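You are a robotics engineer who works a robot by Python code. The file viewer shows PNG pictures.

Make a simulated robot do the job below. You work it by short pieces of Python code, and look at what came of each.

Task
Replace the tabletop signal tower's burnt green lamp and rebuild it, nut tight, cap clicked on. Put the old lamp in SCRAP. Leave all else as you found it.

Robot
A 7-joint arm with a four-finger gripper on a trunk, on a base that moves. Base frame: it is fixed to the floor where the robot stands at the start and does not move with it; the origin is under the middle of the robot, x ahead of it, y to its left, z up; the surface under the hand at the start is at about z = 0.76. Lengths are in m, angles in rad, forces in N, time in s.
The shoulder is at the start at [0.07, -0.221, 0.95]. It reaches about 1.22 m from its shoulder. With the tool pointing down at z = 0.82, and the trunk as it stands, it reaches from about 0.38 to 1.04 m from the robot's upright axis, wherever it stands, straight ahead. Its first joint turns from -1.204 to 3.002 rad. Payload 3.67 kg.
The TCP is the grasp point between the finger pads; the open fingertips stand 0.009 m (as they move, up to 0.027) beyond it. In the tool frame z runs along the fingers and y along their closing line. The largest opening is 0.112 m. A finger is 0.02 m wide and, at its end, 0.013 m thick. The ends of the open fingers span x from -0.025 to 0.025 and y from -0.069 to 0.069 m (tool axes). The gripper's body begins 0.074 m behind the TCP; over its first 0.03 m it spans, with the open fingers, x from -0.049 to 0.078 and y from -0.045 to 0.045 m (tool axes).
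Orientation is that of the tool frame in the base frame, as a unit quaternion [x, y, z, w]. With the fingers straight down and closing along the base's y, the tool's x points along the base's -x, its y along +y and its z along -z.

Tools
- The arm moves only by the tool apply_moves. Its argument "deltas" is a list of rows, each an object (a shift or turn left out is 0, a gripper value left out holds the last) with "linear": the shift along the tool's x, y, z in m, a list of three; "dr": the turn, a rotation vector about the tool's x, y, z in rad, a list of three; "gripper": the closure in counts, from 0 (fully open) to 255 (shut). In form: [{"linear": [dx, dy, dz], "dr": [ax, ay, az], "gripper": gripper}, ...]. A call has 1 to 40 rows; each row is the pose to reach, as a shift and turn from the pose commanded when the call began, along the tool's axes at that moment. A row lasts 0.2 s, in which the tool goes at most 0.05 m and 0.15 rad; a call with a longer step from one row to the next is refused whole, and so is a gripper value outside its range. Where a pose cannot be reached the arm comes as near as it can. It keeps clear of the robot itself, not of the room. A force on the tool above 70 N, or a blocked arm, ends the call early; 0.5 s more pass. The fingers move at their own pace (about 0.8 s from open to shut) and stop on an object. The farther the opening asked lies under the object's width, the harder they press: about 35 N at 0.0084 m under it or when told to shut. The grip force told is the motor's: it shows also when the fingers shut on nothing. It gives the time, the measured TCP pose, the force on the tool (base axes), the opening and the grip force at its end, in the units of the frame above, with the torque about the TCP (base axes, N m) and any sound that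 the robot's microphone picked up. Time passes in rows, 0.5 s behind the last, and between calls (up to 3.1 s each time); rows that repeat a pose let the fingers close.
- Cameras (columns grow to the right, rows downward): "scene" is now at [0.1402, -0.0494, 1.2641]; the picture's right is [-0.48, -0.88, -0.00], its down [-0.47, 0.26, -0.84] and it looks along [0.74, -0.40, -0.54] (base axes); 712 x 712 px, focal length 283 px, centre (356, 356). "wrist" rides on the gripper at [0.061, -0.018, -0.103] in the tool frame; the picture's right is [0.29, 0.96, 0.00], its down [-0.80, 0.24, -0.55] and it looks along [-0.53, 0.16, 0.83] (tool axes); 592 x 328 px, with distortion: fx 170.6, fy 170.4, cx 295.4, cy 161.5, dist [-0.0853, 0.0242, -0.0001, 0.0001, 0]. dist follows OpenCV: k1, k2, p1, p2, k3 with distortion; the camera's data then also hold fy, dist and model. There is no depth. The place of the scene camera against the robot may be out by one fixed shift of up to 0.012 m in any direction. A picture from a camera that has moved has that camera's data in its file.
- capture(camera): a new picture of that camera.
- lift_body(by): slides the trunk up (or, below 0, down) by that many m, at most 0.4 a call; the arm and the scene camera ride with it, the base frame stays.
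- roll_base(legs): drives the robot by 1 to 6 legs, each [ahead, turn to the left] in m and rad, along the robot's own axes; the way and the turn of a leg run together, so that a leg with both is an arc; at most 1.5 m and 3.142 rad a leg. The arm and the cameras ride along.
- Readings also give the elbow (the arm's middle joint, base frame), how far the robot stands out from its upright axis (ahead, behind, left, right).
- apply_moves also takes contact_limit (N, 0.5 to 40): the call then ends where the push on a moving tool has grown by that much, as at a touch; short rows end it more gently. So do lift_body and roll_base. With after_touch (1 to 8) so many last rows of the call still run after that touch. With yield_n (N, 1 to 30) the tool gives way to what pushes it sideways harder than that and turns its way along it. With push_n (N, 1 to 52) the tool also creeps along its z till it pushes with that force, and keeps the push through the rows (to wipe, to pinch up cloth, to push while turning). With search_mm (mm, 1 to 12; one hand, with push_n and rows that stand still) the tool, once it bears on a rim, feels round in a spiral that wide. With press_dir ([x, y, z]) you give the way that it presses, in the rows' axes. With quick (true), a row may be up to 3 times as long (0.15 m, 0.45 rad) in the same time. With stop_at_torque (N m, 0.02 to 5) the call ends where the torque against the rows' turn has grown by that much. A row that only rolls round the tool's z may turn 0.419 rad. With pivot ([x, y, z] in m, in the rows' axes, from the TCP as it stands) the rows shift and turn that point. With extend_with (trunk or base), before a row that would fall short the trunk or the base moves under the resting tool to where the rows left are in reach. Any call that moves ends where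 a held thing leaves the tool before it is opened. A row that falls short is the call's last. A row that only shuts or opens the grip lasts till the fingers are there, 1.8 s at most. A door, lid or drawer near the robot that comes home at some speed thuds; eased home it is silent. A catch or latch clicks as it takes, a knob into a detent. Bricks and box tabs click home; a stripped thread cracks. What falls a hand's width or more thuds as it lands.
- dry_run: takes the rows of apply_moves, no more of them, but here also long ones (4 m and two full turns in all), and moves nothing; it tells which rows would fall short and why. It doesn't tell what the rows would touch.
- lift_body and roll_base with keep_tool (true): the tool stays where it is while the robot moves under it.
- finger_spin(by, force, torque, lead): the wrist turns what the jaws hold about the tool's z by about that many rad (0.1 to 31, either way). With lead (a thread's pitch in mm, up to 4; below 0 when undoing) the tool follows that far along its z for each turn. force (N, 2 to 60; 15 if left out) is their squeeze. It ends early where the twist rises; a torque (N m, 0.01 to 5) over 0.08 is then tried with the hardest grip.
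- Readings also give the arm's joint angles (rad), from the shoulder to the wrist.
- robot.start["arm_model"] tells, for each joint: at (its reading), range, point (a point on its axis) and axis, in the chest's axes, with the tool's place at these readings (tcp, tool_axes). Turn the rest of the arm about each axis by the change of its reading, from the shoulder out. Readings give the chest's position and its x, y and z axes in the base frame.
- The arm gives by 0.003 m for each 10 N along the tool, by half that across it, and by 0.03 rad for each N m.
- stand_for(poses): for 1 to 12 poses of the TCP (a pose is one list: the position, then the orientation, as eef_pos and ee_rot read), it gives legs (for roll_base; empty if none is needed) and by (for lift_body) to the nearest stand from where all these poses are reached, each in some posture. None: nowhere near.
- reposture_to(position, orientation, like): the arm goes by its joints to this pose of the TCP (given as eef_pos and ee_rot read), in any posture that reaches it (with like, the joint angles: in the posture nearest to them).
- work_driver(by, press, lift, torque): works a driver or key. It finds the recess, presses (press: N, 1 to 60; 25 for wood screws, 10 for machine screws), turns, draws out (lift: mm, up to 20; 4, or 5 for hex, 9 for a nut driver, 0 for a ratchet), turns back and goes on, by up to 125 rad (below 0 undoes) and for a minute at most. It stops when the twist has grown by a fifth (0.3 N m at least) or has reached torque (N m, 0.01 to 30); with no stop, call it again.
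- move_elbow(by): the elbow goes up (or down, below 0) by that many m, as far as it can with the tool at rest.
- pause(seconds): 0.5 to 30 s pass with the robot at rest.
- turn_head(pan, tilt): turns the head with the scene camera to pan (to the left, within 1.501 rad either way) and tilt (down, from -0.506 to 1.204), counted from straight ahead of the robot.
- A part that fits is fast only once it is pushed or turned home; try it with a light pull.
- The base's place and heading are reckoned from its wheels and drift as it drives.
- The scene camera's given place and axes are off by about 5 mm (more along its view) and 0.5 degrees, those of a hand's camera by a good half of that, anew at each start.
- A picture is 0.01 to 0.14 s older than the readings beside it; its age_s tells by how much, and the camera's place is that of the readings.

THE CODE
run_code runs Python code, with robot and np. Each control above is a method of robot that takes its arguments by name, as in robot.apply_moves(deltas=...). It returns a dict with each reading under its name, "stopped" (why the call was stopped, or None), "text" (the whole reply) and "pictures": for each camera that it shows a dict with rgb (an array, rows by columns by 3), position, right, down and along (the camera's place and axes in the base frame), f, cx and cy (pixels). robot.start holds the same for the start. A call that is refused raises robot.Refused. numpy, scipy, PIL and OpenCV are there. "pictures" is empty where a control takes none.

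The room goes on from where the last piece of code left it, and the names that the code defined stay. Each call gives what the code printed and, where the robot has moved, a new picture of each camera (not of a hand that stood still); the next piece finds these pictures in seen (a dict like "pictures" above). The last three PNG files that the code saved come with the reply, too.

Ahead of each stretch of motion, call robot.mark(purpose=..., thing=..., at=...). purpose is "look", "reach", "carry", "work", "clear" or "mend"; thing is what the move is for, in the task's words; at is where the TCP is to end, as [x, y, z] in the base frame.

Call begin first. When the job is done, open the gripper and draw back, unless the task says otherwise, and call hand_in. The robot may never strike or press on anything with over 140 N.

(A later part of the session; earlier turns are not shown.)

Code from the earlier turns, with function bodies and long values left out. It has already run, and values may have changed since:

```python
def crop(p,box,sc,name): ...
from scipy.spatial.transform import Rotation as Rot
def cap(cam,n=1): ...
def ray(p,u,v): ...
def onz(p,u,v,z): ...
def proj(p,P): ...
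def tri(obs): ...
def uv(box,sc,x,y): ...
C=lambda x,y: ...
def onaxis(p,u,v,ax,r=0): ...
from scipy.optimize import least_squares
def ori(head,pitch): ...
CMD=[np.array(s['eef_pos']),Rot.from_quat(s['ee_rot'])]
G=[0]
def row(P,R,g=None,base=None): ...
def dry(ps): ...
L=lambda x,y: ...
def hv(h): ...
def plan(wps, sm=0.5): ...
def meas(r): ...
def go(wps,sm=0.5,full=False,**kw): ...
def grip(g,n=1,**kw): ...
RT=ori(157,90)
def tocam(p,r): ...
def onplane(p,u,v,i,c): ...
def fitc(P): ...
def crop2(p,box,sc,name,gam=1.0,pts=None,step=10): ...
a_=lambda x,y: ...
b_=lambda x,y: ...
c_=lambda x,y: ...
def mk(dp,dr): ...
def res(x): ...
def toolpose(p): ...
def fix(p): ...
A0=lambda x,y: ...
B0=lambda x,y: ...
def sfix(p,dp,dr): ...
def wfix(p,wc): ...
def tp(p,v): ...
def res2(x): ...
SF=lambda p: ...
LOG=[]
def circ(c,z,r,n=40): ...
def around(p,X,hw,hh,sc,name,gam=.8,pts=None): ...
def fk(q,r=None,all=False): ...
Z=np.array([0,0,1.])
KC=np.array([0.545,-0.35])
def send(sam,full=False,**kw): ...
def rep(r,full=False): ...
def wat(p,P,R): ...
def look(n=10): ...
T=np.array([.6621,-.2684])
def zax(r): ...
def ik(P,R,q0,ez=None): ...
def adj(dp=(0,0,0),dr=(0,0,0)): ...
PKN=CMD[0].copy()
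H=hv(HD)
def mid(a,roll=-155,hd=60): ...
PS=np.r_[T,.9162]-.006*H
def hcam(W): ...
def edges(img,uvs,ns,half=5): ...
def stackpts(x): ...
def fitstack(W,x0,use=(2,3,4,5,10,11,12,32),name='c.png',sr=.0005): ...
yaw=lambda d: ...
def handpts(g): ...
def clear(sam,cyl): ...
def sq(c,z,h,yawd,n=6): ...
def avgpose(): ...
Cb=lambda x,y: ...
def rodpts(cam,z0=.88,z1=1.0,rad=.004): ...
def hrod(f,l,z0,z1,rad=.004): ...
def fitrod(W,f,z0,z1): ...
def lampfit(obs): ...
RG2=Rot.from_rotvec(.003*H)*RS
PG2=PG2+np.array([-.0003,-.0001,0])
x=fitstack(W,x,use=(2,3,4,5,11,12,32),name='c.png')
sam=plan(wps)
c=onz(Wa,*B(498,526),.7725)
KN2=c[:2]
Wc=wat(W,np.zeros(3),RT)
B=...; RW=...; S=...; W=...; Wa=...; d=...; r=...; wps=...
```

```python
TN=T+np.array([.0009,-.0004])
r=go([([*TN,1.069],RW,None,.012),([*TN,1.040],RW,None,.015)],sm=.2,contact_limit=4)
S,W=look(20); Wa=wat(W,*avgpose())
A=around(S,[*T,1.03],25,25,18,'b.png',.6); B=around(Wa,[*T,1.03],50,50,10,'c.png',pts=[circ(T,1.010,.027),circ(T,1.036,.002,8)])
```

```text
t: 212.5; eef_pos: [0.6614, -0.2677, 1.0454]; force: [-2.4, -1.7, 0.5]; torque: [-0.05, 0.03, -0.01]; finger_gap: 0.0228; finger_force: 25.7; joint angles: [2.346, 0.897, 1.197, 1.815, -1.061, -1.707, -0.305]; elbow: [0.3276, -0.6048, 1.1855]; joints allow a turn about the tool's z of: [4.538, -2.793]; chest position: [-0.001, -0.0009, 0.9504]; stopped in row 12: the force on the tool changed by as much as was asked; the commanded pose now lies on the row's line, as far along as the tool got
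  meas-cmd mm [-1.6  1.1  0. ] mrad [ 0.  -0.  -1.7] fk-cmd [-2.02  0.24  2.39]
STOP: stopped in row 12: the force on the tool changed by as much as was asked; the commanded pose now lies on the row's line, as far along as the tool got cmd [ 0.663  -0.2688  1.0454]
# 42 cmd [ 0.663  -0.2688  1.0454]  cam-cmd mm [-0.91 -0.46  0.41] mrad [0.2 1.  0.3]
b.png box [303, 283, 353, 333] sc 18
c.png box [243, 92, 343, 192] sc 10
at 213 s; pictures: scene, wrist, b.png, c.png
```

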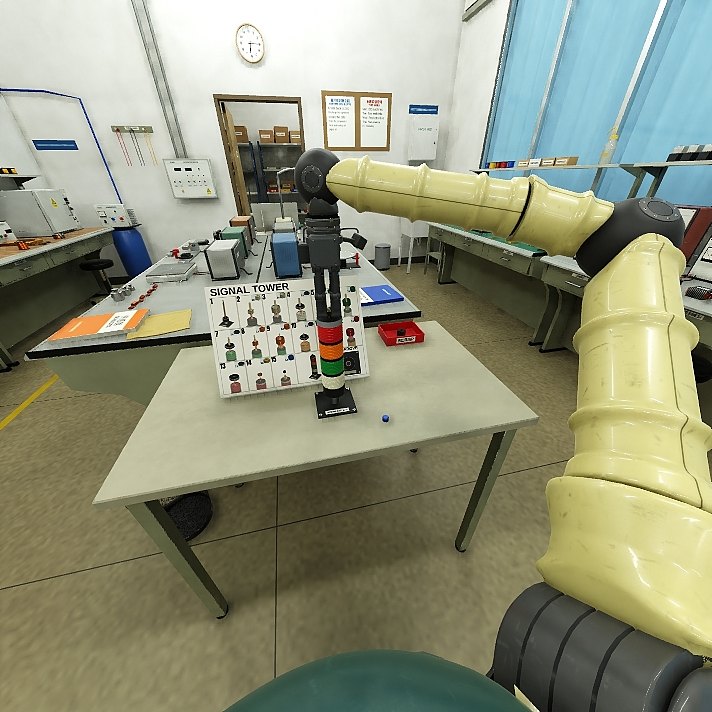

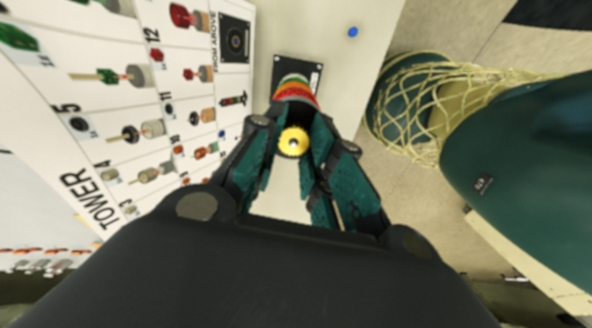

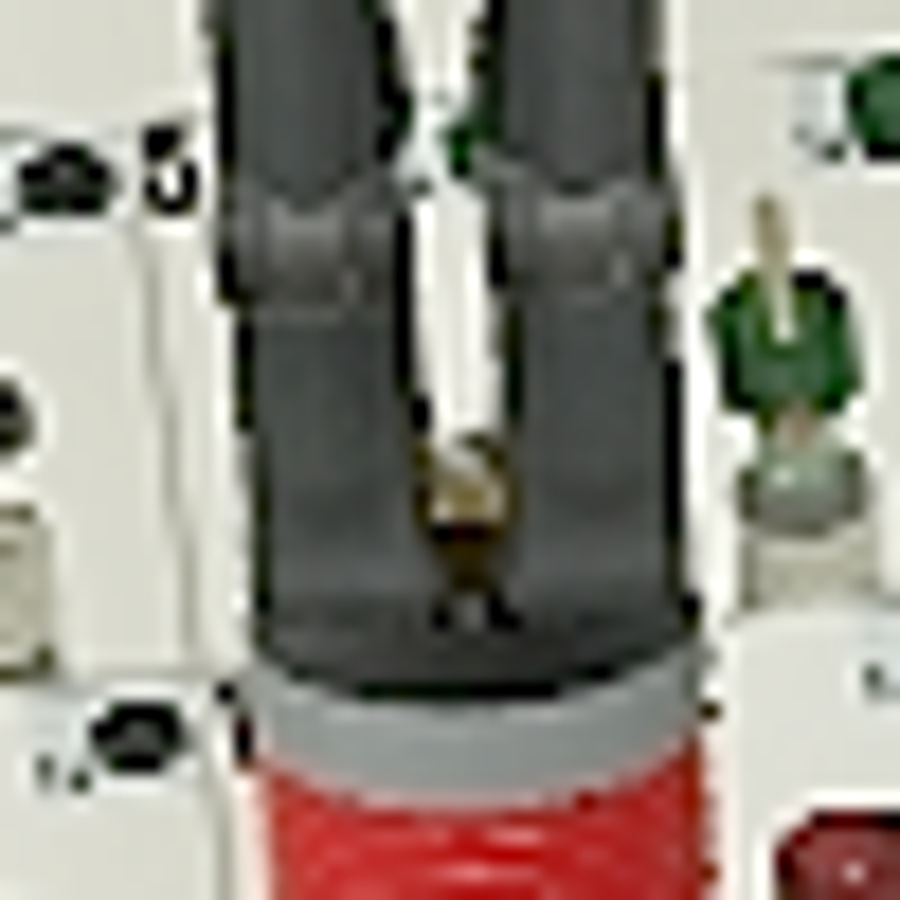

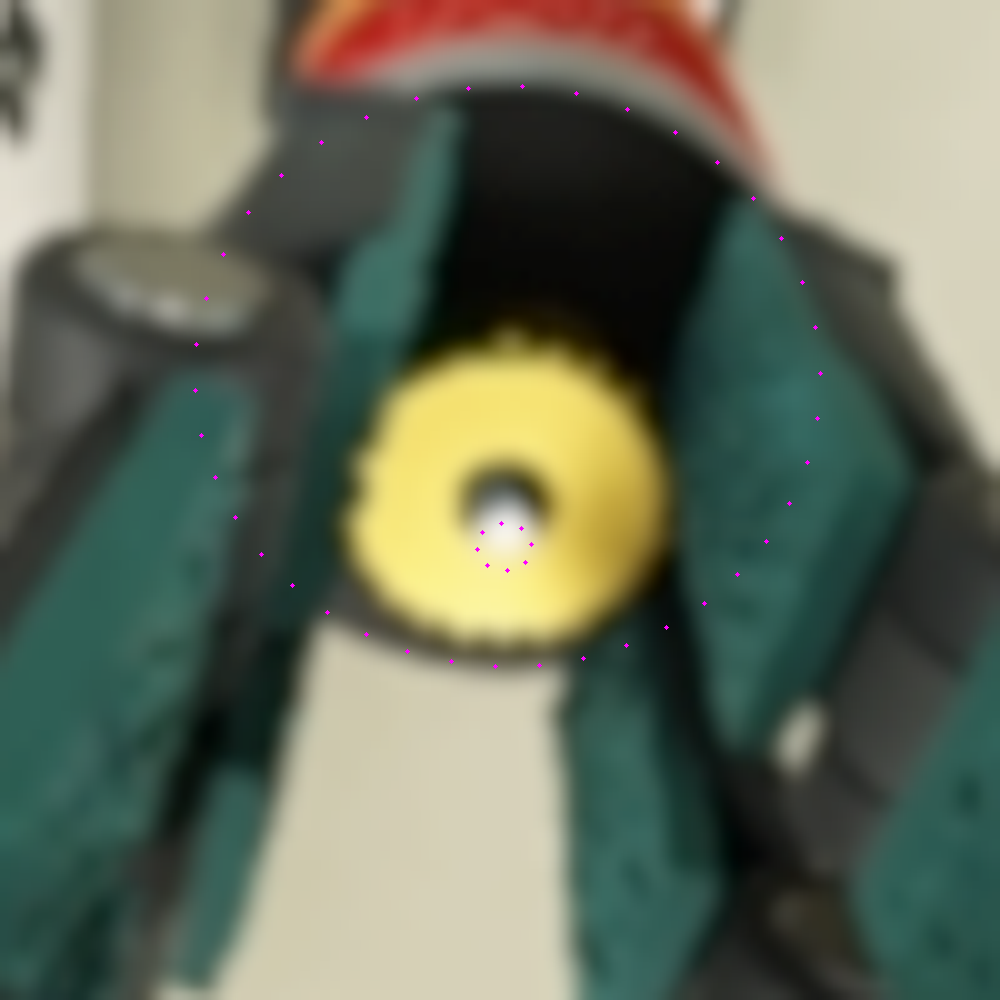

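```python
TN=TN+np.array([-.0005,-.0003])
robot.mark(purpose='work',thing='nut',at=[*TN,1.04])
r=go([([*TN,1.045],RW,None,.006),([*TN,1.041],RW,None,.006)],sm=.1,contact_limit=3)
print(zax(r))
if r['stopped']:
    r=robot.finger_spin(by=31,force=20,torque=0.4,lead=1.0); rep(r); print(zax(r))
S,W=look(20); Wa=wat(W,*avgpose())
A=around(S,[*T,1.02],25,25,18,'b.png',.6); B=around(Wa,[*T,1.03],50,50,10,'c.png',pts=[circ(T,1.010,.027),circ(T,1.034,.002,8)])
```

```text
t: 213.5; eef_pos: [0.6613, -0.2677, 1.0454]; force: [2.5, -0.2, 1.0]; torque: [-0.06, -0.06, 0.01]; finger_gap: 0.0228; finger_force: 25.1; joint angles: [2.347, 0.897, 1.197, 1.817, -1.063, -1.705, -0.305]; elbow: [0.3278, -0.6092, 1.1867]; joints allow a turn about the tool's z of: [4.538, -2.793]; chest position: [-0.0007, -0.0008, 0.9505]; stopped in row 2: the force on the tool changed by as much as was asked; the commanded pose now lies on the row's line, as far along as the tool got
  meas-cmd mm [-1.28  1.35  0.44] mrad [-0.6 -2.8 -1.7] fk-cmd [-1.35  1.23  2.9 ]
STOP: stopped in row 2: the force on the tool changed by as much as was asked; the commanded pose now lies on the row's line, as far along as the tool got cmd [ 0.6626 -0.269   1.045 ]
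(array([ 0.0028, -0.0006, -1.    ]), np.float64(-113.1))
t: 281.6; eef_pos: [0.6619, -0.2679, 1.0428]; force: [0.7, -0.3, -0.1]; mean force: [-0.42, 0.6, 0.07]; torque: [0.0, 0.02, 0.0]; finger_gap: 0.0343; finger_force: 0.1; joint angles: [2.705, 0.705, 0.665, 1.822, -0.834, -1.435, 0.115]; elbow: [0.2691, -0.5412, 1.307]; chest position: [-0.0009, -0.0008, 0.9503]; fingers rolled: 22.585; strokes: 8
  meas-cmd mm [-0.68  1.15 -2.16] mrad [ -11.9   -7.9 -611.9] fk-cmd [-1.93  1.    0.01]
(array([ 0.0039, -0.0135, -0.9999]), np.float64(-148.06))
# 43 cmd [ 0.6626 -0.269   1.045 ]  cam-cmd mm [-1.43 -0.61 -3.08] mrad [ -12.7   -7.4 -610.2]
b.png box [304, 287, 354, 337] sc 18
c.png box [243, 95, 343, 195] sc 10
at 282 s; pictures: scene, wrist, b.png, c.png
```

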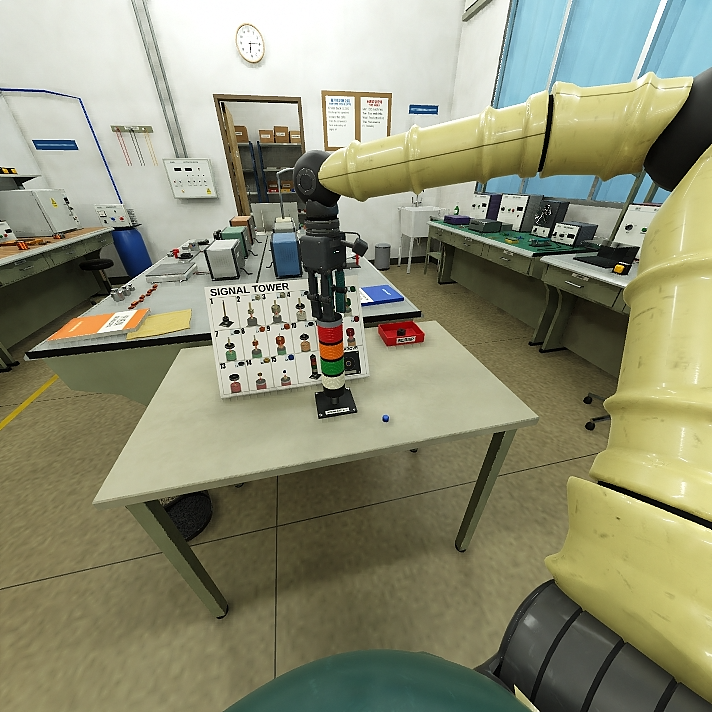

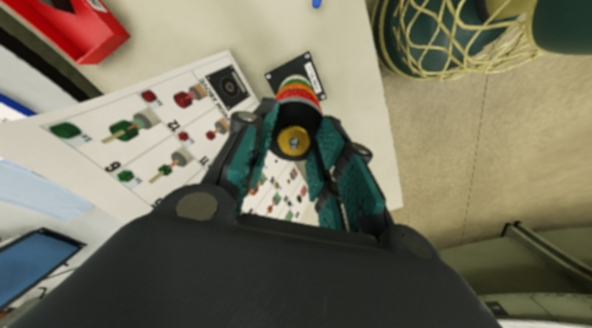

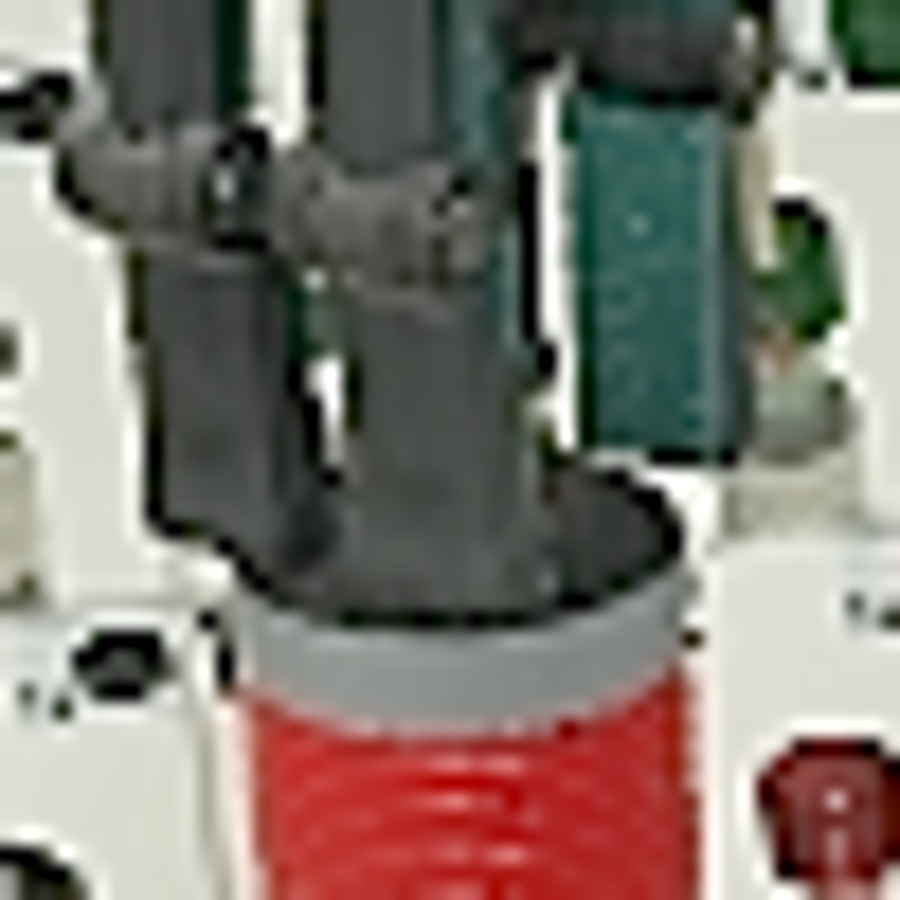

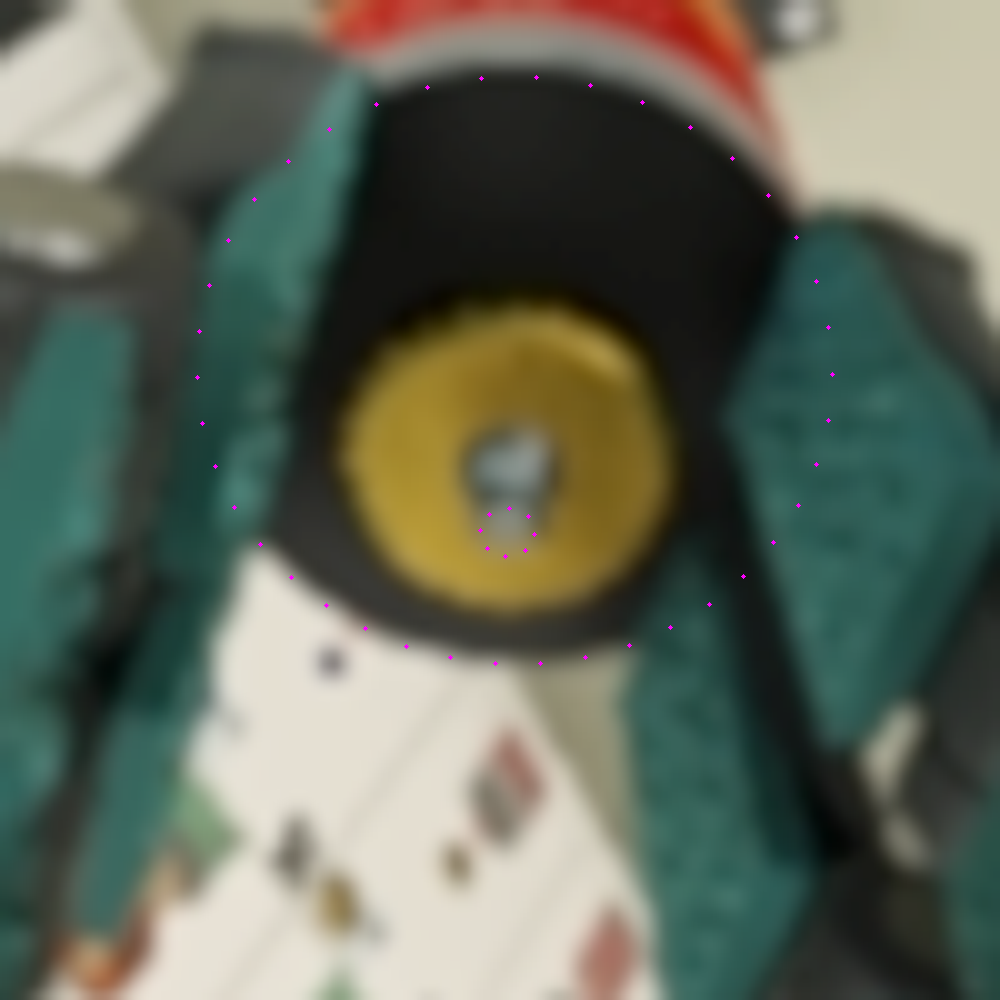

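```python
r=robot.finger_spin(by=12,force=20,torque=0.4,lead=1.0); rep(r); print(zax(r))
S,W=look(20); Wa=wat(W,*avgpose())
A=around(S,[*T,1.02],25,25,18,'b.png',.6); crop2(W,(263,110,323,170),16,'c.png',.8); crop2(LOG[5][1],(263,110,323,170),16,'a.png',.8)
```

```text
t: 304.8; eef_pos: [0.6619, -0.2685, 1.0426]; force: [0.2, 0.7, -1.0]; mean force: [-0.27, 0.21, 0.14]; torque: [-0.05, -0.01, 0.01]; finger_gap: 0.0343; finger_force: 0.0; joint angles: [2.826, 0.543, 0.433, 1.824, -0.661, -1.293, -0.147]; elbow: [0.2415, -0.4781, 1.371]; chest position: [-0.0008, -0.0008, 0.9503]; fingers rolled: 4.747; strokes: 5; stopped: the twist at the wrist rose to the torque asked for
  meas-cmd mm [-0.68  0.55 -2.36] mrad [ -16.3   -8.4 -498.7] fk-cmd [-1.69  2.07 -0.61]
(array([ 0.004 , -0.0177, -0.9998]), np.float64(-141.58))
# 44 cmd [ 0.6626 -0.269   1.045 ]  cam-cmd mm [-1.98  0.53 -2.71] mrad [ -14.1   -6.9 -496.4]
b.png box [304, 287, 354, 337] sc 18
at 305 s; pictures: scene, wrist, b.png, c.png, a.png
```

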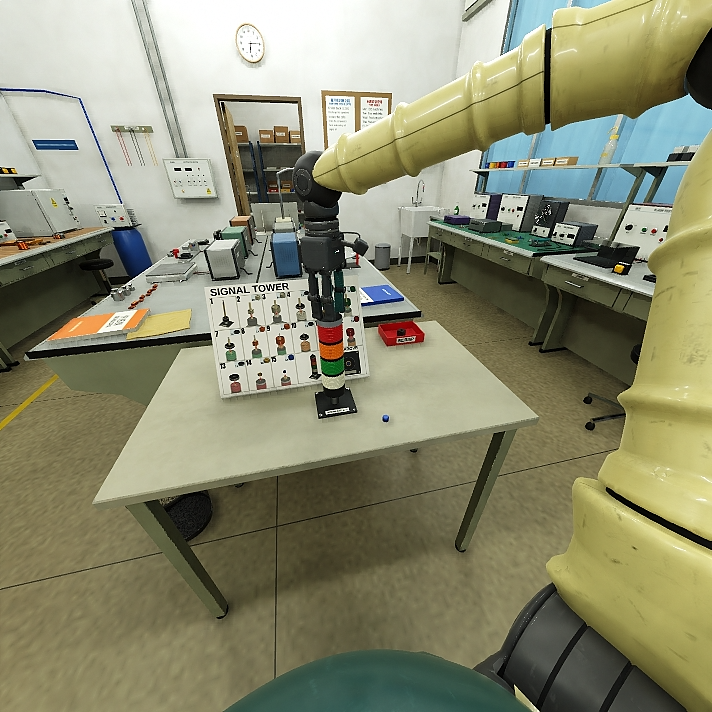

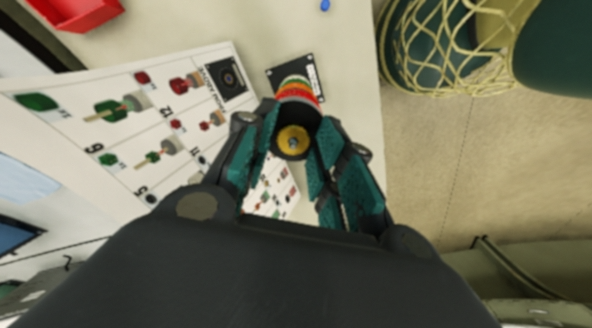

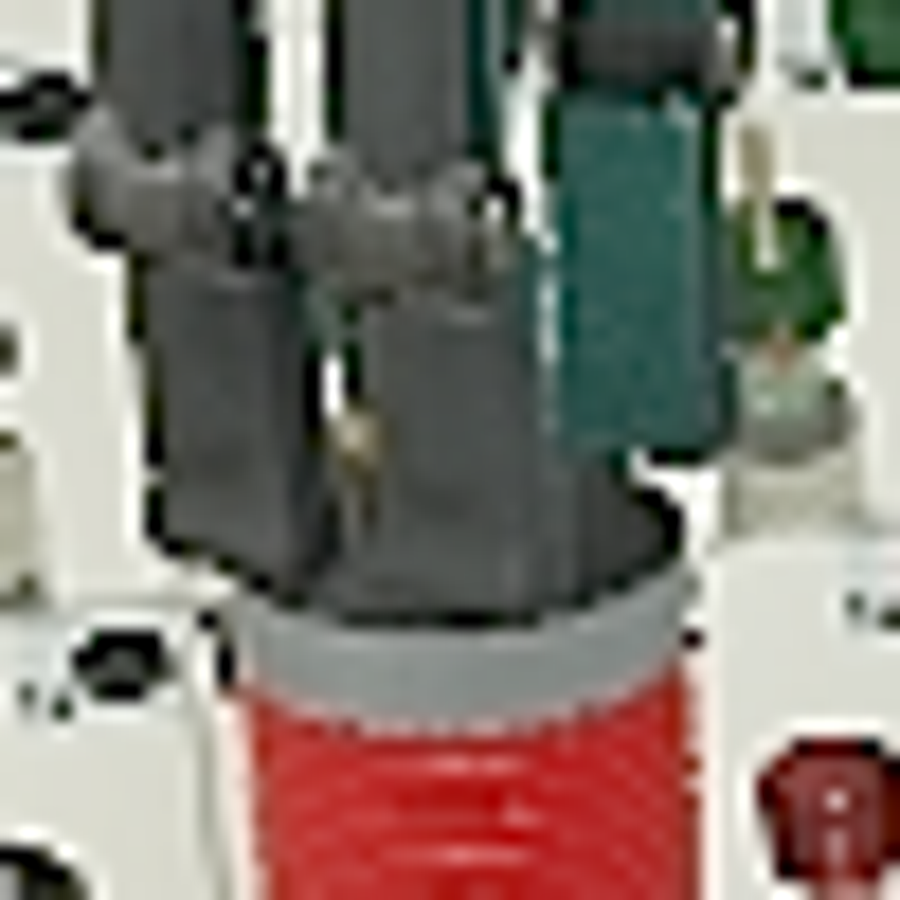

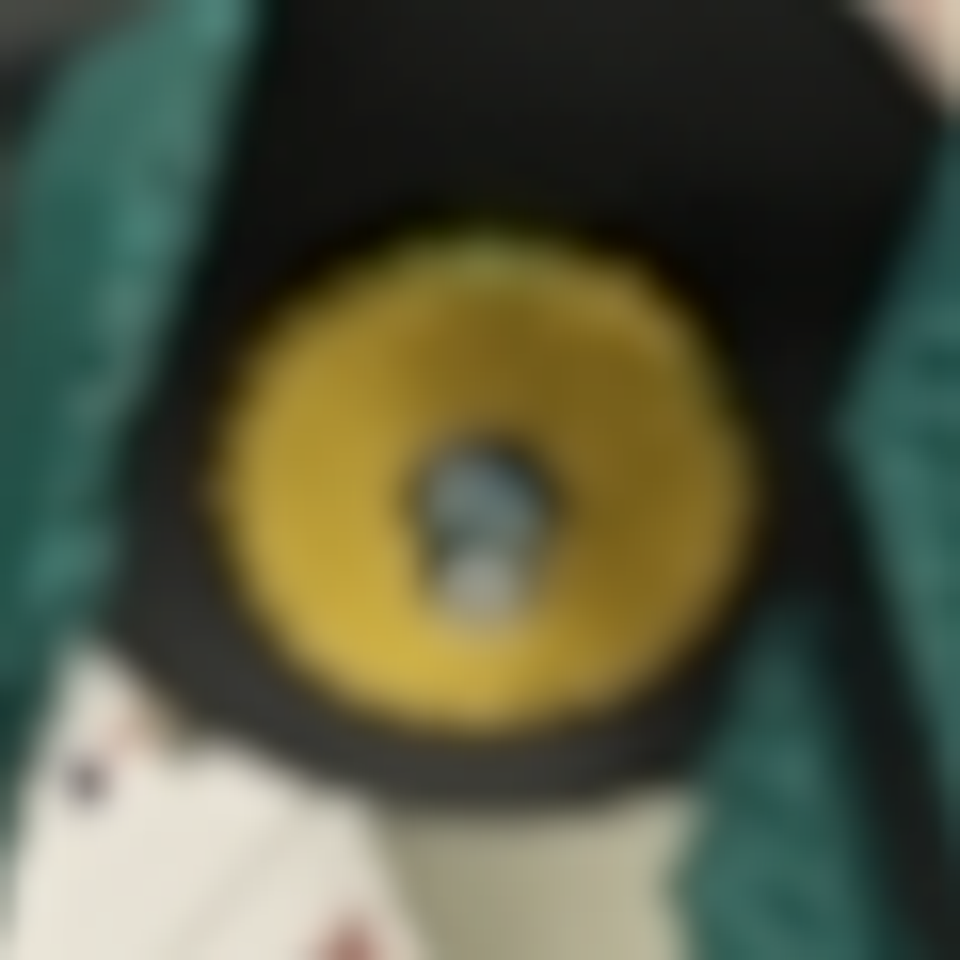

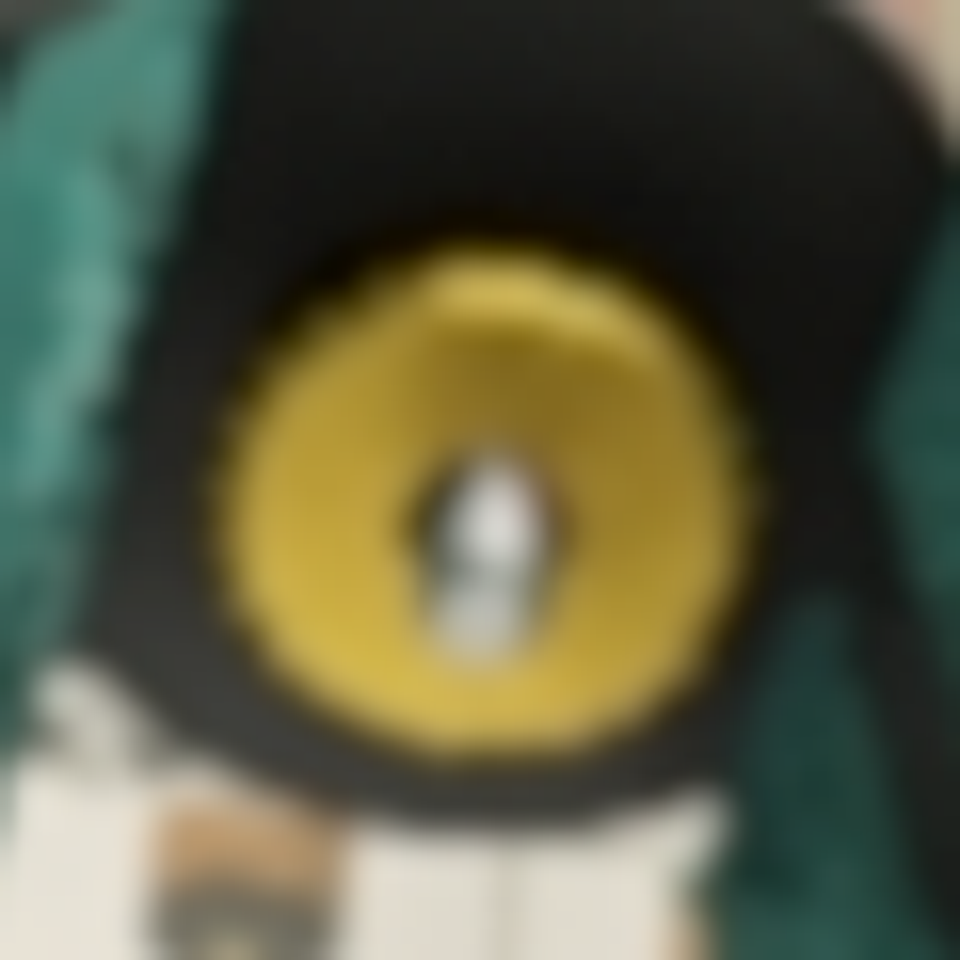

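```python
CMD[0],CMD[1]=avgpose(); G[0]=177
robot.mark(purpose='clear',thing='nut',at=[*T,1.085])
wps=[(np.r_[CMD[0][:2],1.07],CMD[1],177,.07),([*T,1.095],ori(212,90),177,.1),([.575,-.33,1.09],ori(195,90),177,.2),([*KC,1.0],ori(180,90),177,.22),([*KC,.84],RT,177,.22),([*KC,.815],RT,177,.08)]
sam=plan(wps); c=clear(sam,dict(tower=(T,.028,1.01),stud=(T,.003,1.036)))
d=robot.dry_run(deltas=[row(P,R) for P,R,_,_ in wps]+[row([*KC,.788],RT)]); print(d['text'])
if 'every row' in d['text']:
    robot.mark(purpose='reach',thing='cap',at=[*KC,.789])
    r=send(sam)
    S,W=look(20); Wa=wat(W,*avgpose())
    A=around(S,[*T,1.02],25,25,18,'b.png'); A=around(SF(LOG[4][0]),[*T,1.02],25,25,18,'a.png'); B=around(Wa,[*KC,.77],30,30,16,'c.png',pts=[circ(KC,.774,.0075),circ(KC,.76,.0075)])
```

```text
tower [ 8 17 31 46 55 55 57 60 69 63 48 49 51 52 52 52]
stud [14 14 15 25 31 42 63 81 87 74 73 74 76 77 77 77]
every row is in reach
t: 308.5; eef_pos: [0.546, -0.3497, 0.8148]; force: [0.4, 0.1, 0.1]; torque: [0.0, 0.01, 0.01]; finger_gap: 0.0343; finger_force: 0.1; joint angles: [2.604, 1.141, 0.578, 2.246, -1.283, -1.342, 1.271]; elbow: [0.2161, -0.6861, 1.1363]; joints allow a turn about the tool's z of: [3.491, -4.189]; chest position: [-0.0009, -0.001, 0.95]
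  meas-cmd mm [ 1.   0.3 -0.2] mrad [-0.  -0.   4.7] fk-cmd [0.3  0.97 1.45]
# 45 cmd [ 0.545 -0.35   0.815]  cam-cmd mm [ 0.2   0.65 -0.73] mrad [ 3.5 -1.5  4.8]
b.png box [303, 287, 353, 337] sc 18
a.png box [304, 288, 354, 338] sc 18
c.png box [263, 97, 323, 157] sc 16
at 308 s; pictures: scene, wrist, b.png, a.png, c.png
```

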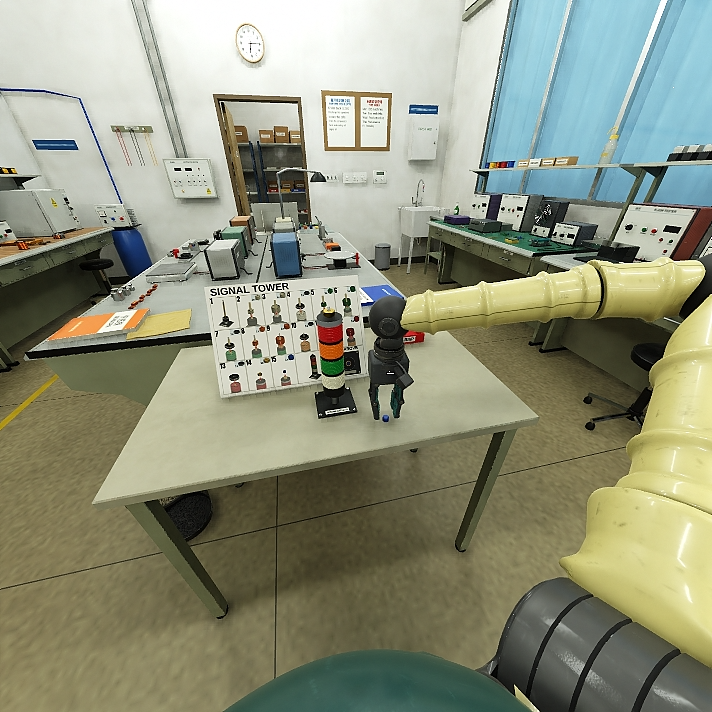

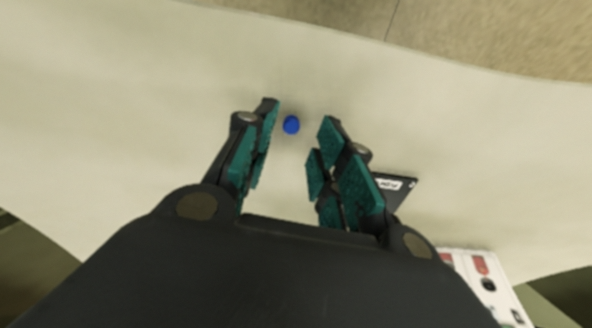

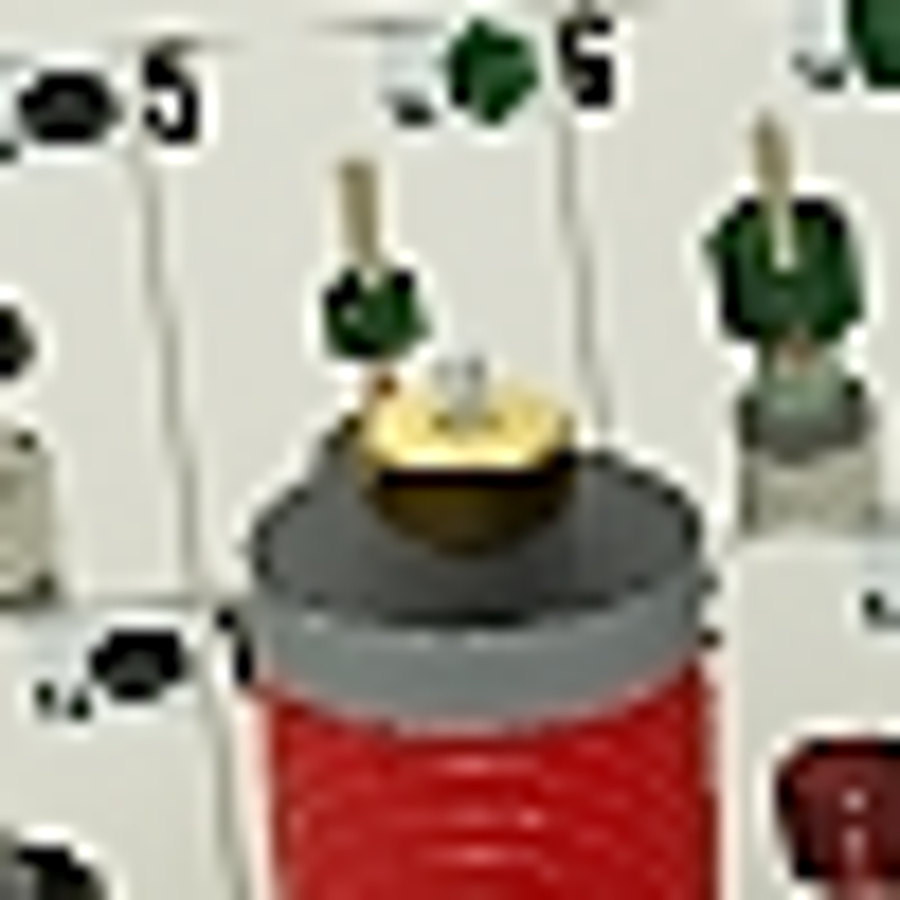

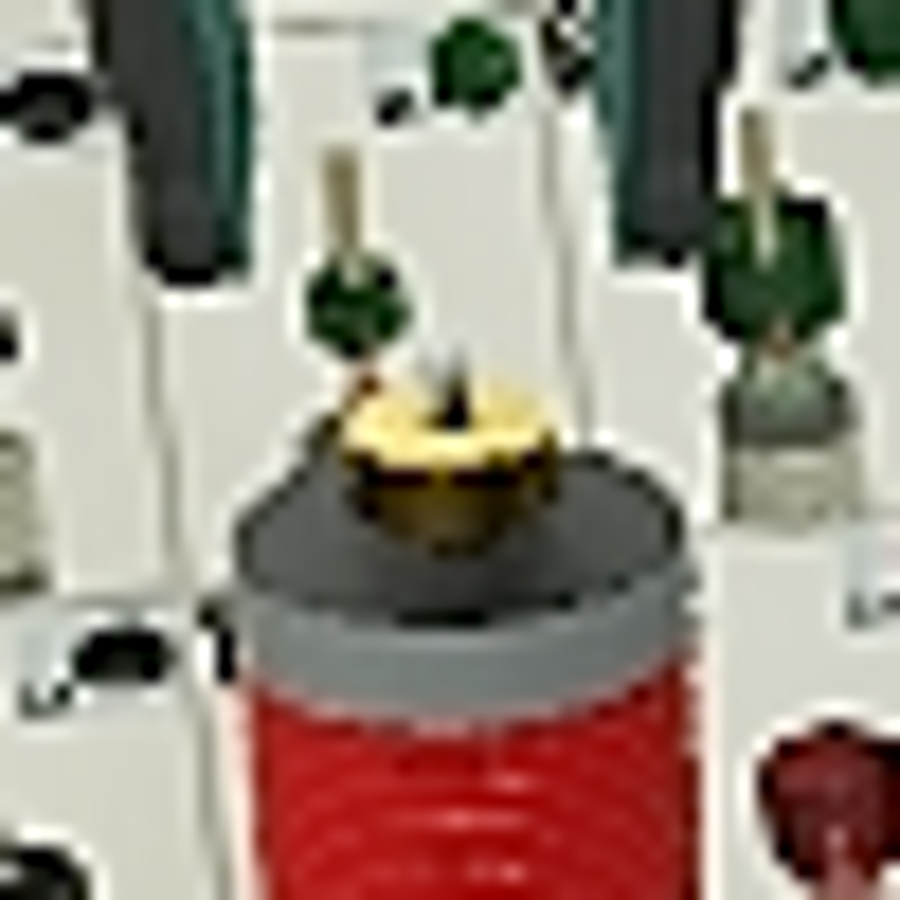

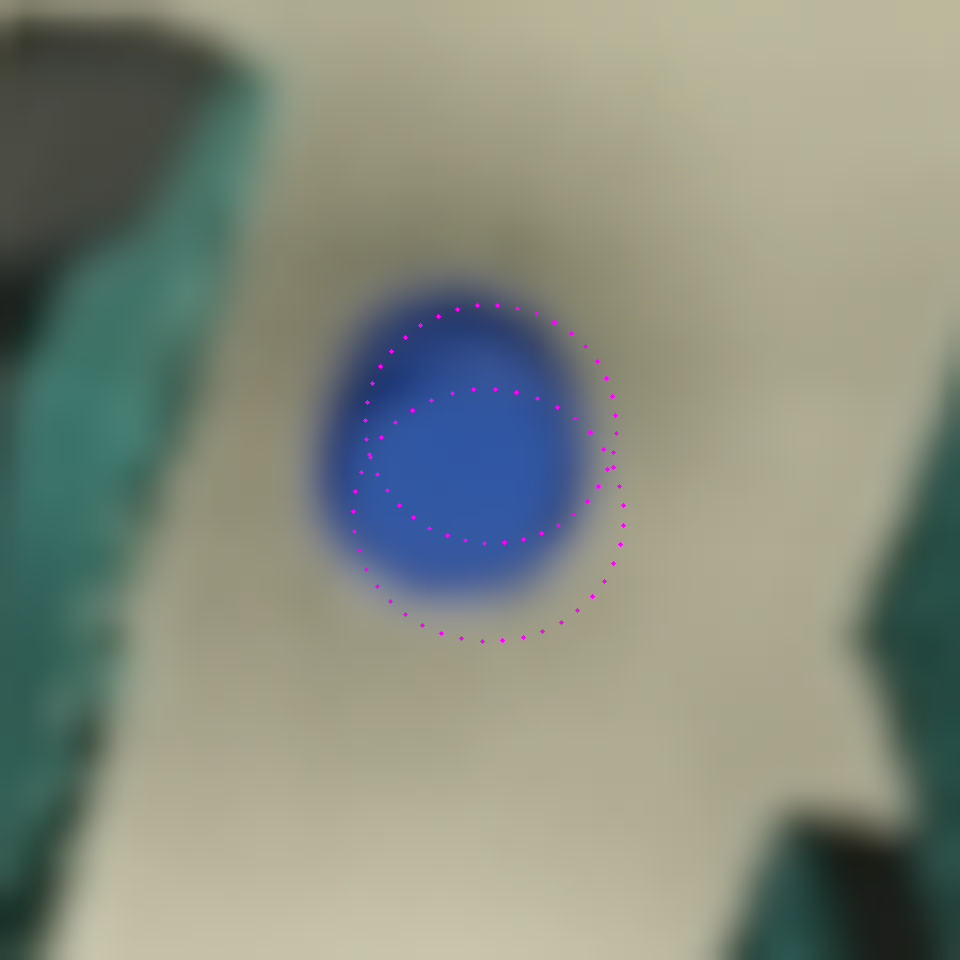

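```python
c=onz(Wa,*B(450,443),.7665); print(c); KC2=c[:2]
adj((.5,.4,-.4),(1.7,-.7,4.7))
r=go([([*KC2,.797],RT,182,.06),([*KC2,.7888],RT,195,.03)],sm=.3)
r=send([(CMD[0],RT,g) for g in (215,232,250,250)])
S,W=look(20)
crop2(np.hstack([LOG[3][1]['rgb'][110:170,268:323],W['rgb'][110:170,268:323]]),(0,0,110,60),10,'a.png',.7)
if .009<r['finger_gap']<.016:
    wps=[([*KC2,.82],RT,None,.1),([*KC2,1.03],RT,None,.22),([.58,-.325,1.088],RT,None,.22),([*T,1.085],RT,None,.15),([*T,1.070],RT,None,.04)]
    robot.mark(purpose='carry',thing='cap',at=[*T,1.054])
    r=go(wps)
    S,W=look(20); Wa=wat(W,*avgpose())
    A=around(S,[*T,1.03],25,25,18,'b.png',.7); B=around(Wa,[*T,1.03],50,50,10,'c.png',pts=[circ(T,1.010,.0272),circ(T,1.0225,.013)])
```

```text
[ 0.5433 -0.3521  0.7665]
t: 309.7; eef_pos: [0.5437, -0.3529, 0.7884]; force: [0.6, 0.5, -0.1]; torque: [0.01, 0.03, 0.0]; finger_gap: 0.0275; finger_force: 0.1; joint angles: [2.566, 1.157, 0.567, 2.26, -1.335, -1.319, 1.293]; elbow: [0.2212, -0.6913, 1.1203]; joints allow a turn about the tool's z of: [1.745, -4.189]; chest position: [0.0001, -0.0002, 0.9495]
  meas-cmd mm [ 0.41 -0.81 -0.4 ] mrad [-4.7 -3.1 -7.5] fk-cmd [0.2  0.52 0.89]
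t: 310.8; eef_pos: [0.5437, -0.3531, 0.7881]; force: [-0.5, -0.1, -0.5]; mean force: [-0.15, 0.22, -0.16]; torque: [-0.01, -0.01, -0.02]; finger_gap: 0.0118; finger_force: 31.6; joint angles: [2.566, 1.157, 0.565, 2.258, -1.335, -1.318, 1.292]; elbow: [0.2191, -0.6917, 1.1202]; joints allow a turn about the tool's z of: [1.745, -4.189]; chest position: [-0.0, -0.0002, 0.9495]
  meas-cmd mm [ 0.41 -1.01 -0.7 ] mrad [-2.8 -3.5 -7.5] fk-cmd [ 0.75 -0.3   0.46]
# 46 cmd [ 0.5433 -0.3521  0.7888]  cam-cmd mm [-0.88 -0.   -1.07] mrad [ 0.1 -0.4 -6.4]
t: 314.2; eef_pos: [0.6638, -0.2681, 1.0697]; force: [0.8, 0.4, 0.5]; torque: [-0.01, 0.02, -0.02]; finger_gap: 0.0118; finger_force: 30.9; joint angles: [2.594, 0.791, 0.88, 1.782, -0.911, -1.578, 1.154]; elbow: [0.2927, -0.5681, 1.2669]; joints allow a turn about the tool's z of: [2.967, -4.363]; chest position: [-0.0, 0.0, 0.9492]
  meas-cmd mm [ 1.7  0.3 -0.3] mrad [-2.8 -3.5 -7.5] fk-cmd [1.02 1.7  0.77]
# 47 cmd [ 0.6621 -0.2684  1.07  ]  cam-cmd mm [ 0.08  1.45 -1.62] mrad [-2.1 -1.  -5.3]
b.png box [303, 283, 353, 333] sc 18
c.png box [243, 79, 343, 179] sc 10
at 314 s; pictures: scene, wrist, a.png, b.png, c.png
```

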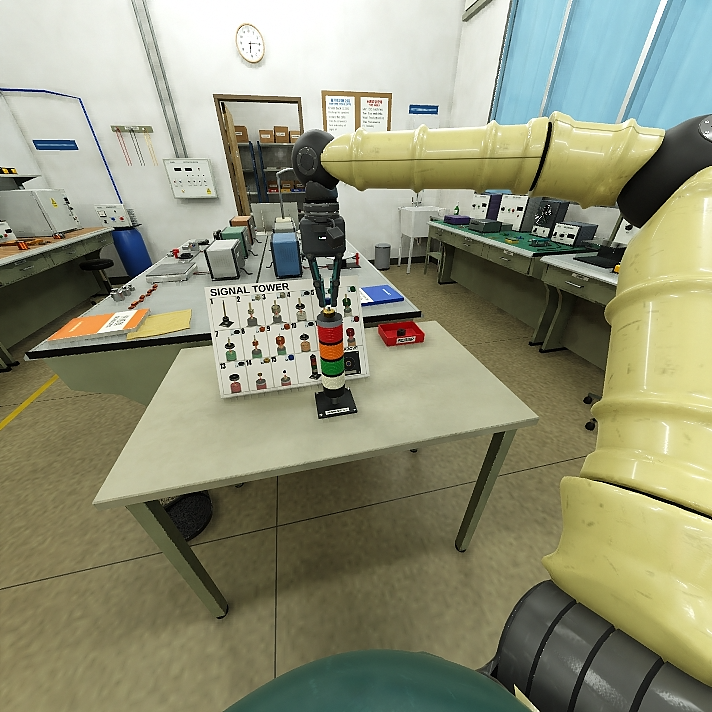

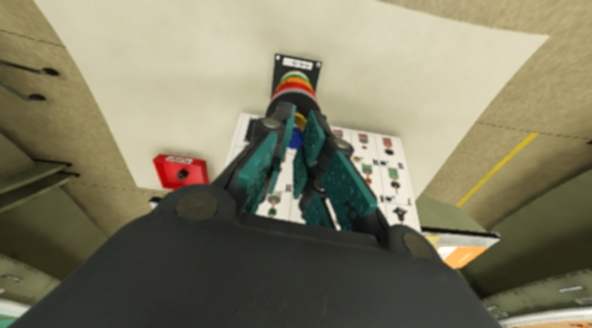

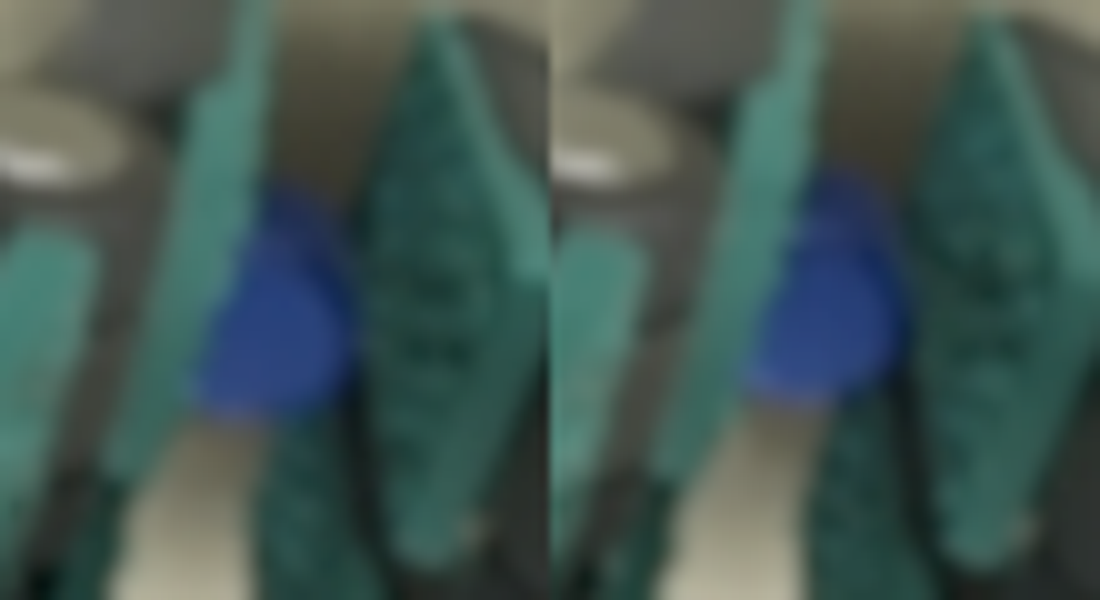

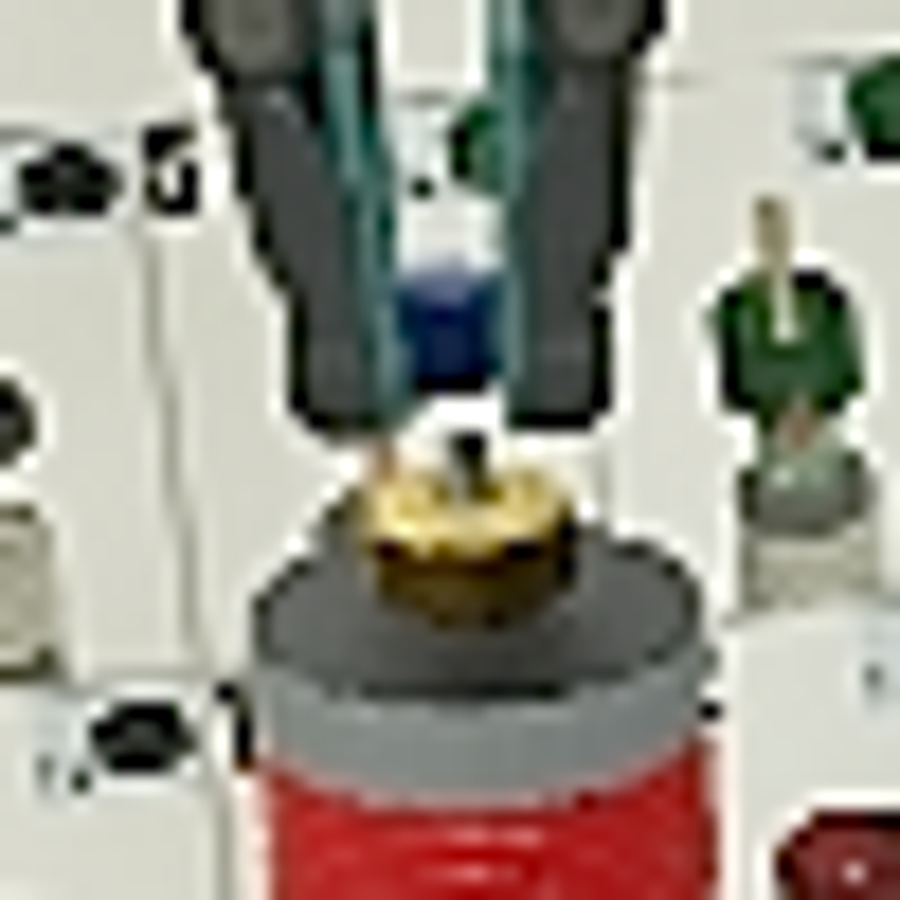

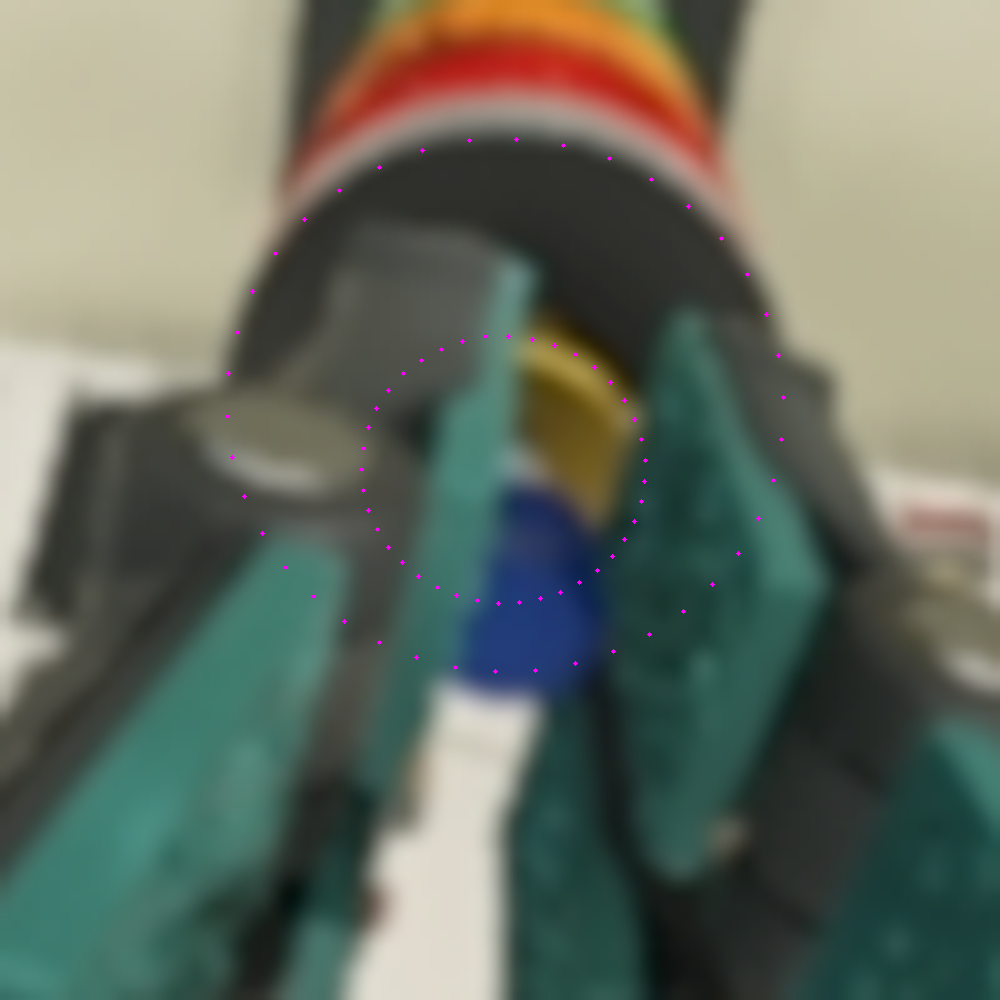

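```python
def lidfit(i,ztcp):
    W=LOG[i][1]; Rm=Rot.concatenate([meas(LOG[i][4])[1],toolpose(W)[1]]).mean(); C=wat(W,np.array([0,0,ztcp]),Rm); c=np.array([0,0,.0273]); img=W['rgb'].astype(float)
    a=np.radians(157+17+np.linspace(-62,28,25))
    pts=lambda c,a: np.c_[c[0]+c[2]*np.cos(a),c[1]+c[2]*np.sin(a),0*a+1.010]
    for it in range(3):
        u=proj(C,pts(c,a)); d=proj(C,pts(c,a+.01))-u; n=np.c_[d[:,1],-d[:,0]]/np.linalg.norm(d,axis=1)[:,None]
        e=edges(img,u,n,2.5); ok=np.isfinite(e[:,0]); tg=u+np.nan_to_num(e[:,:1])*n
        o=least_squares(lambda y:np.r_[((proj(C,pts(y,a))-tg)*n).sum(1)[ok],(y[2]-.0273)/.00002],c,x_scale=.001,loss='soft_l1',f_scale=.3); c=o.x
    print(i,(c*1000).round(2),ok.sum(),np.abs(o.fun).max().round(2)); return c
c1=lidfit(1,1.052); c2=lidfit(2,1.082); c3=lidfit(47,1.0692); c4=lidfit(4,1.080)
```

```text
1 [-0.2  -0.22 27.3 ] 25 1.03
2 [ 0.26 -0.2  27.3 ] 25 0.21
47 [-1.52 -0.56 27.3 ] 25 0.21
4 [ 0.03 -0.84 27.3 ] 25 0.2
at 314 s; pictures: none, as the robot has not moved
```

```python
TC=T+np.array([-.0012,-.0006])
r=go([([*TC,1.0675],RT,None,.01),([*TC,1.053],RT,None,.01)],sm=.2,contact_limit=3)
S,W=look(20); lidfit(len(LOG)-1,avgpose()[0][2])
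A=around(S,[*T,1.03],25,25,18,'b.png',.7); crop2(np.hstack([LOG[1][1]['rgb'][90:170,263:328],W['rgb'][90:170,263:328]]),(0,0,130,80),9,'a.png',.7)
```

```text
t: 316.6; eef_pos: [0.6624, -0.2685, 1.0571]; force: [-0.4, 1.1, 1.6]; torque: [0.03, -0.07, -0.01]; finger_gap: 0.0118; finger_force: 31.2; joint angles: [2.59, 0.798, 0.867, 1.801, -0.92, -1.559, 1.159]; elbow: [0.2908, -0.5732, 1.2611]; joints allow a turn about the tool's z of: [2.967, -4.363]; chest position: [-0.0001, 0.0001, 0.9492]; stopped in row 9: the force on the tool changed by as much as was asked; the commanded pose now lies on the row's line, as far along as the tool got
  meas-cmd mm [1.5 0.5 0. ] mrad [-2.8 -3.5 -7.5] fk-cmd [1.23 0.9  0.3 ]
STOP: stopped in row 9: the force on the tool changed by as much as was asked; the commanded pose now lies on the row's line, as far along as the tool got cmd [ 0.6609 -0.269   1.0571]
# 48 cmd [ 0.6609 -0.269   1.0571]  cam-cmd mm [ 1.01 -0.68  0.89] mrad [-1.4 -1.3 -5.1]
48 [-0.12  0.42 27.3 ] 25 0.42
b.png box [303, 283, 353, 333] sc 18
at 317 s; pictures: scene, wrist, b.png, a.png
```

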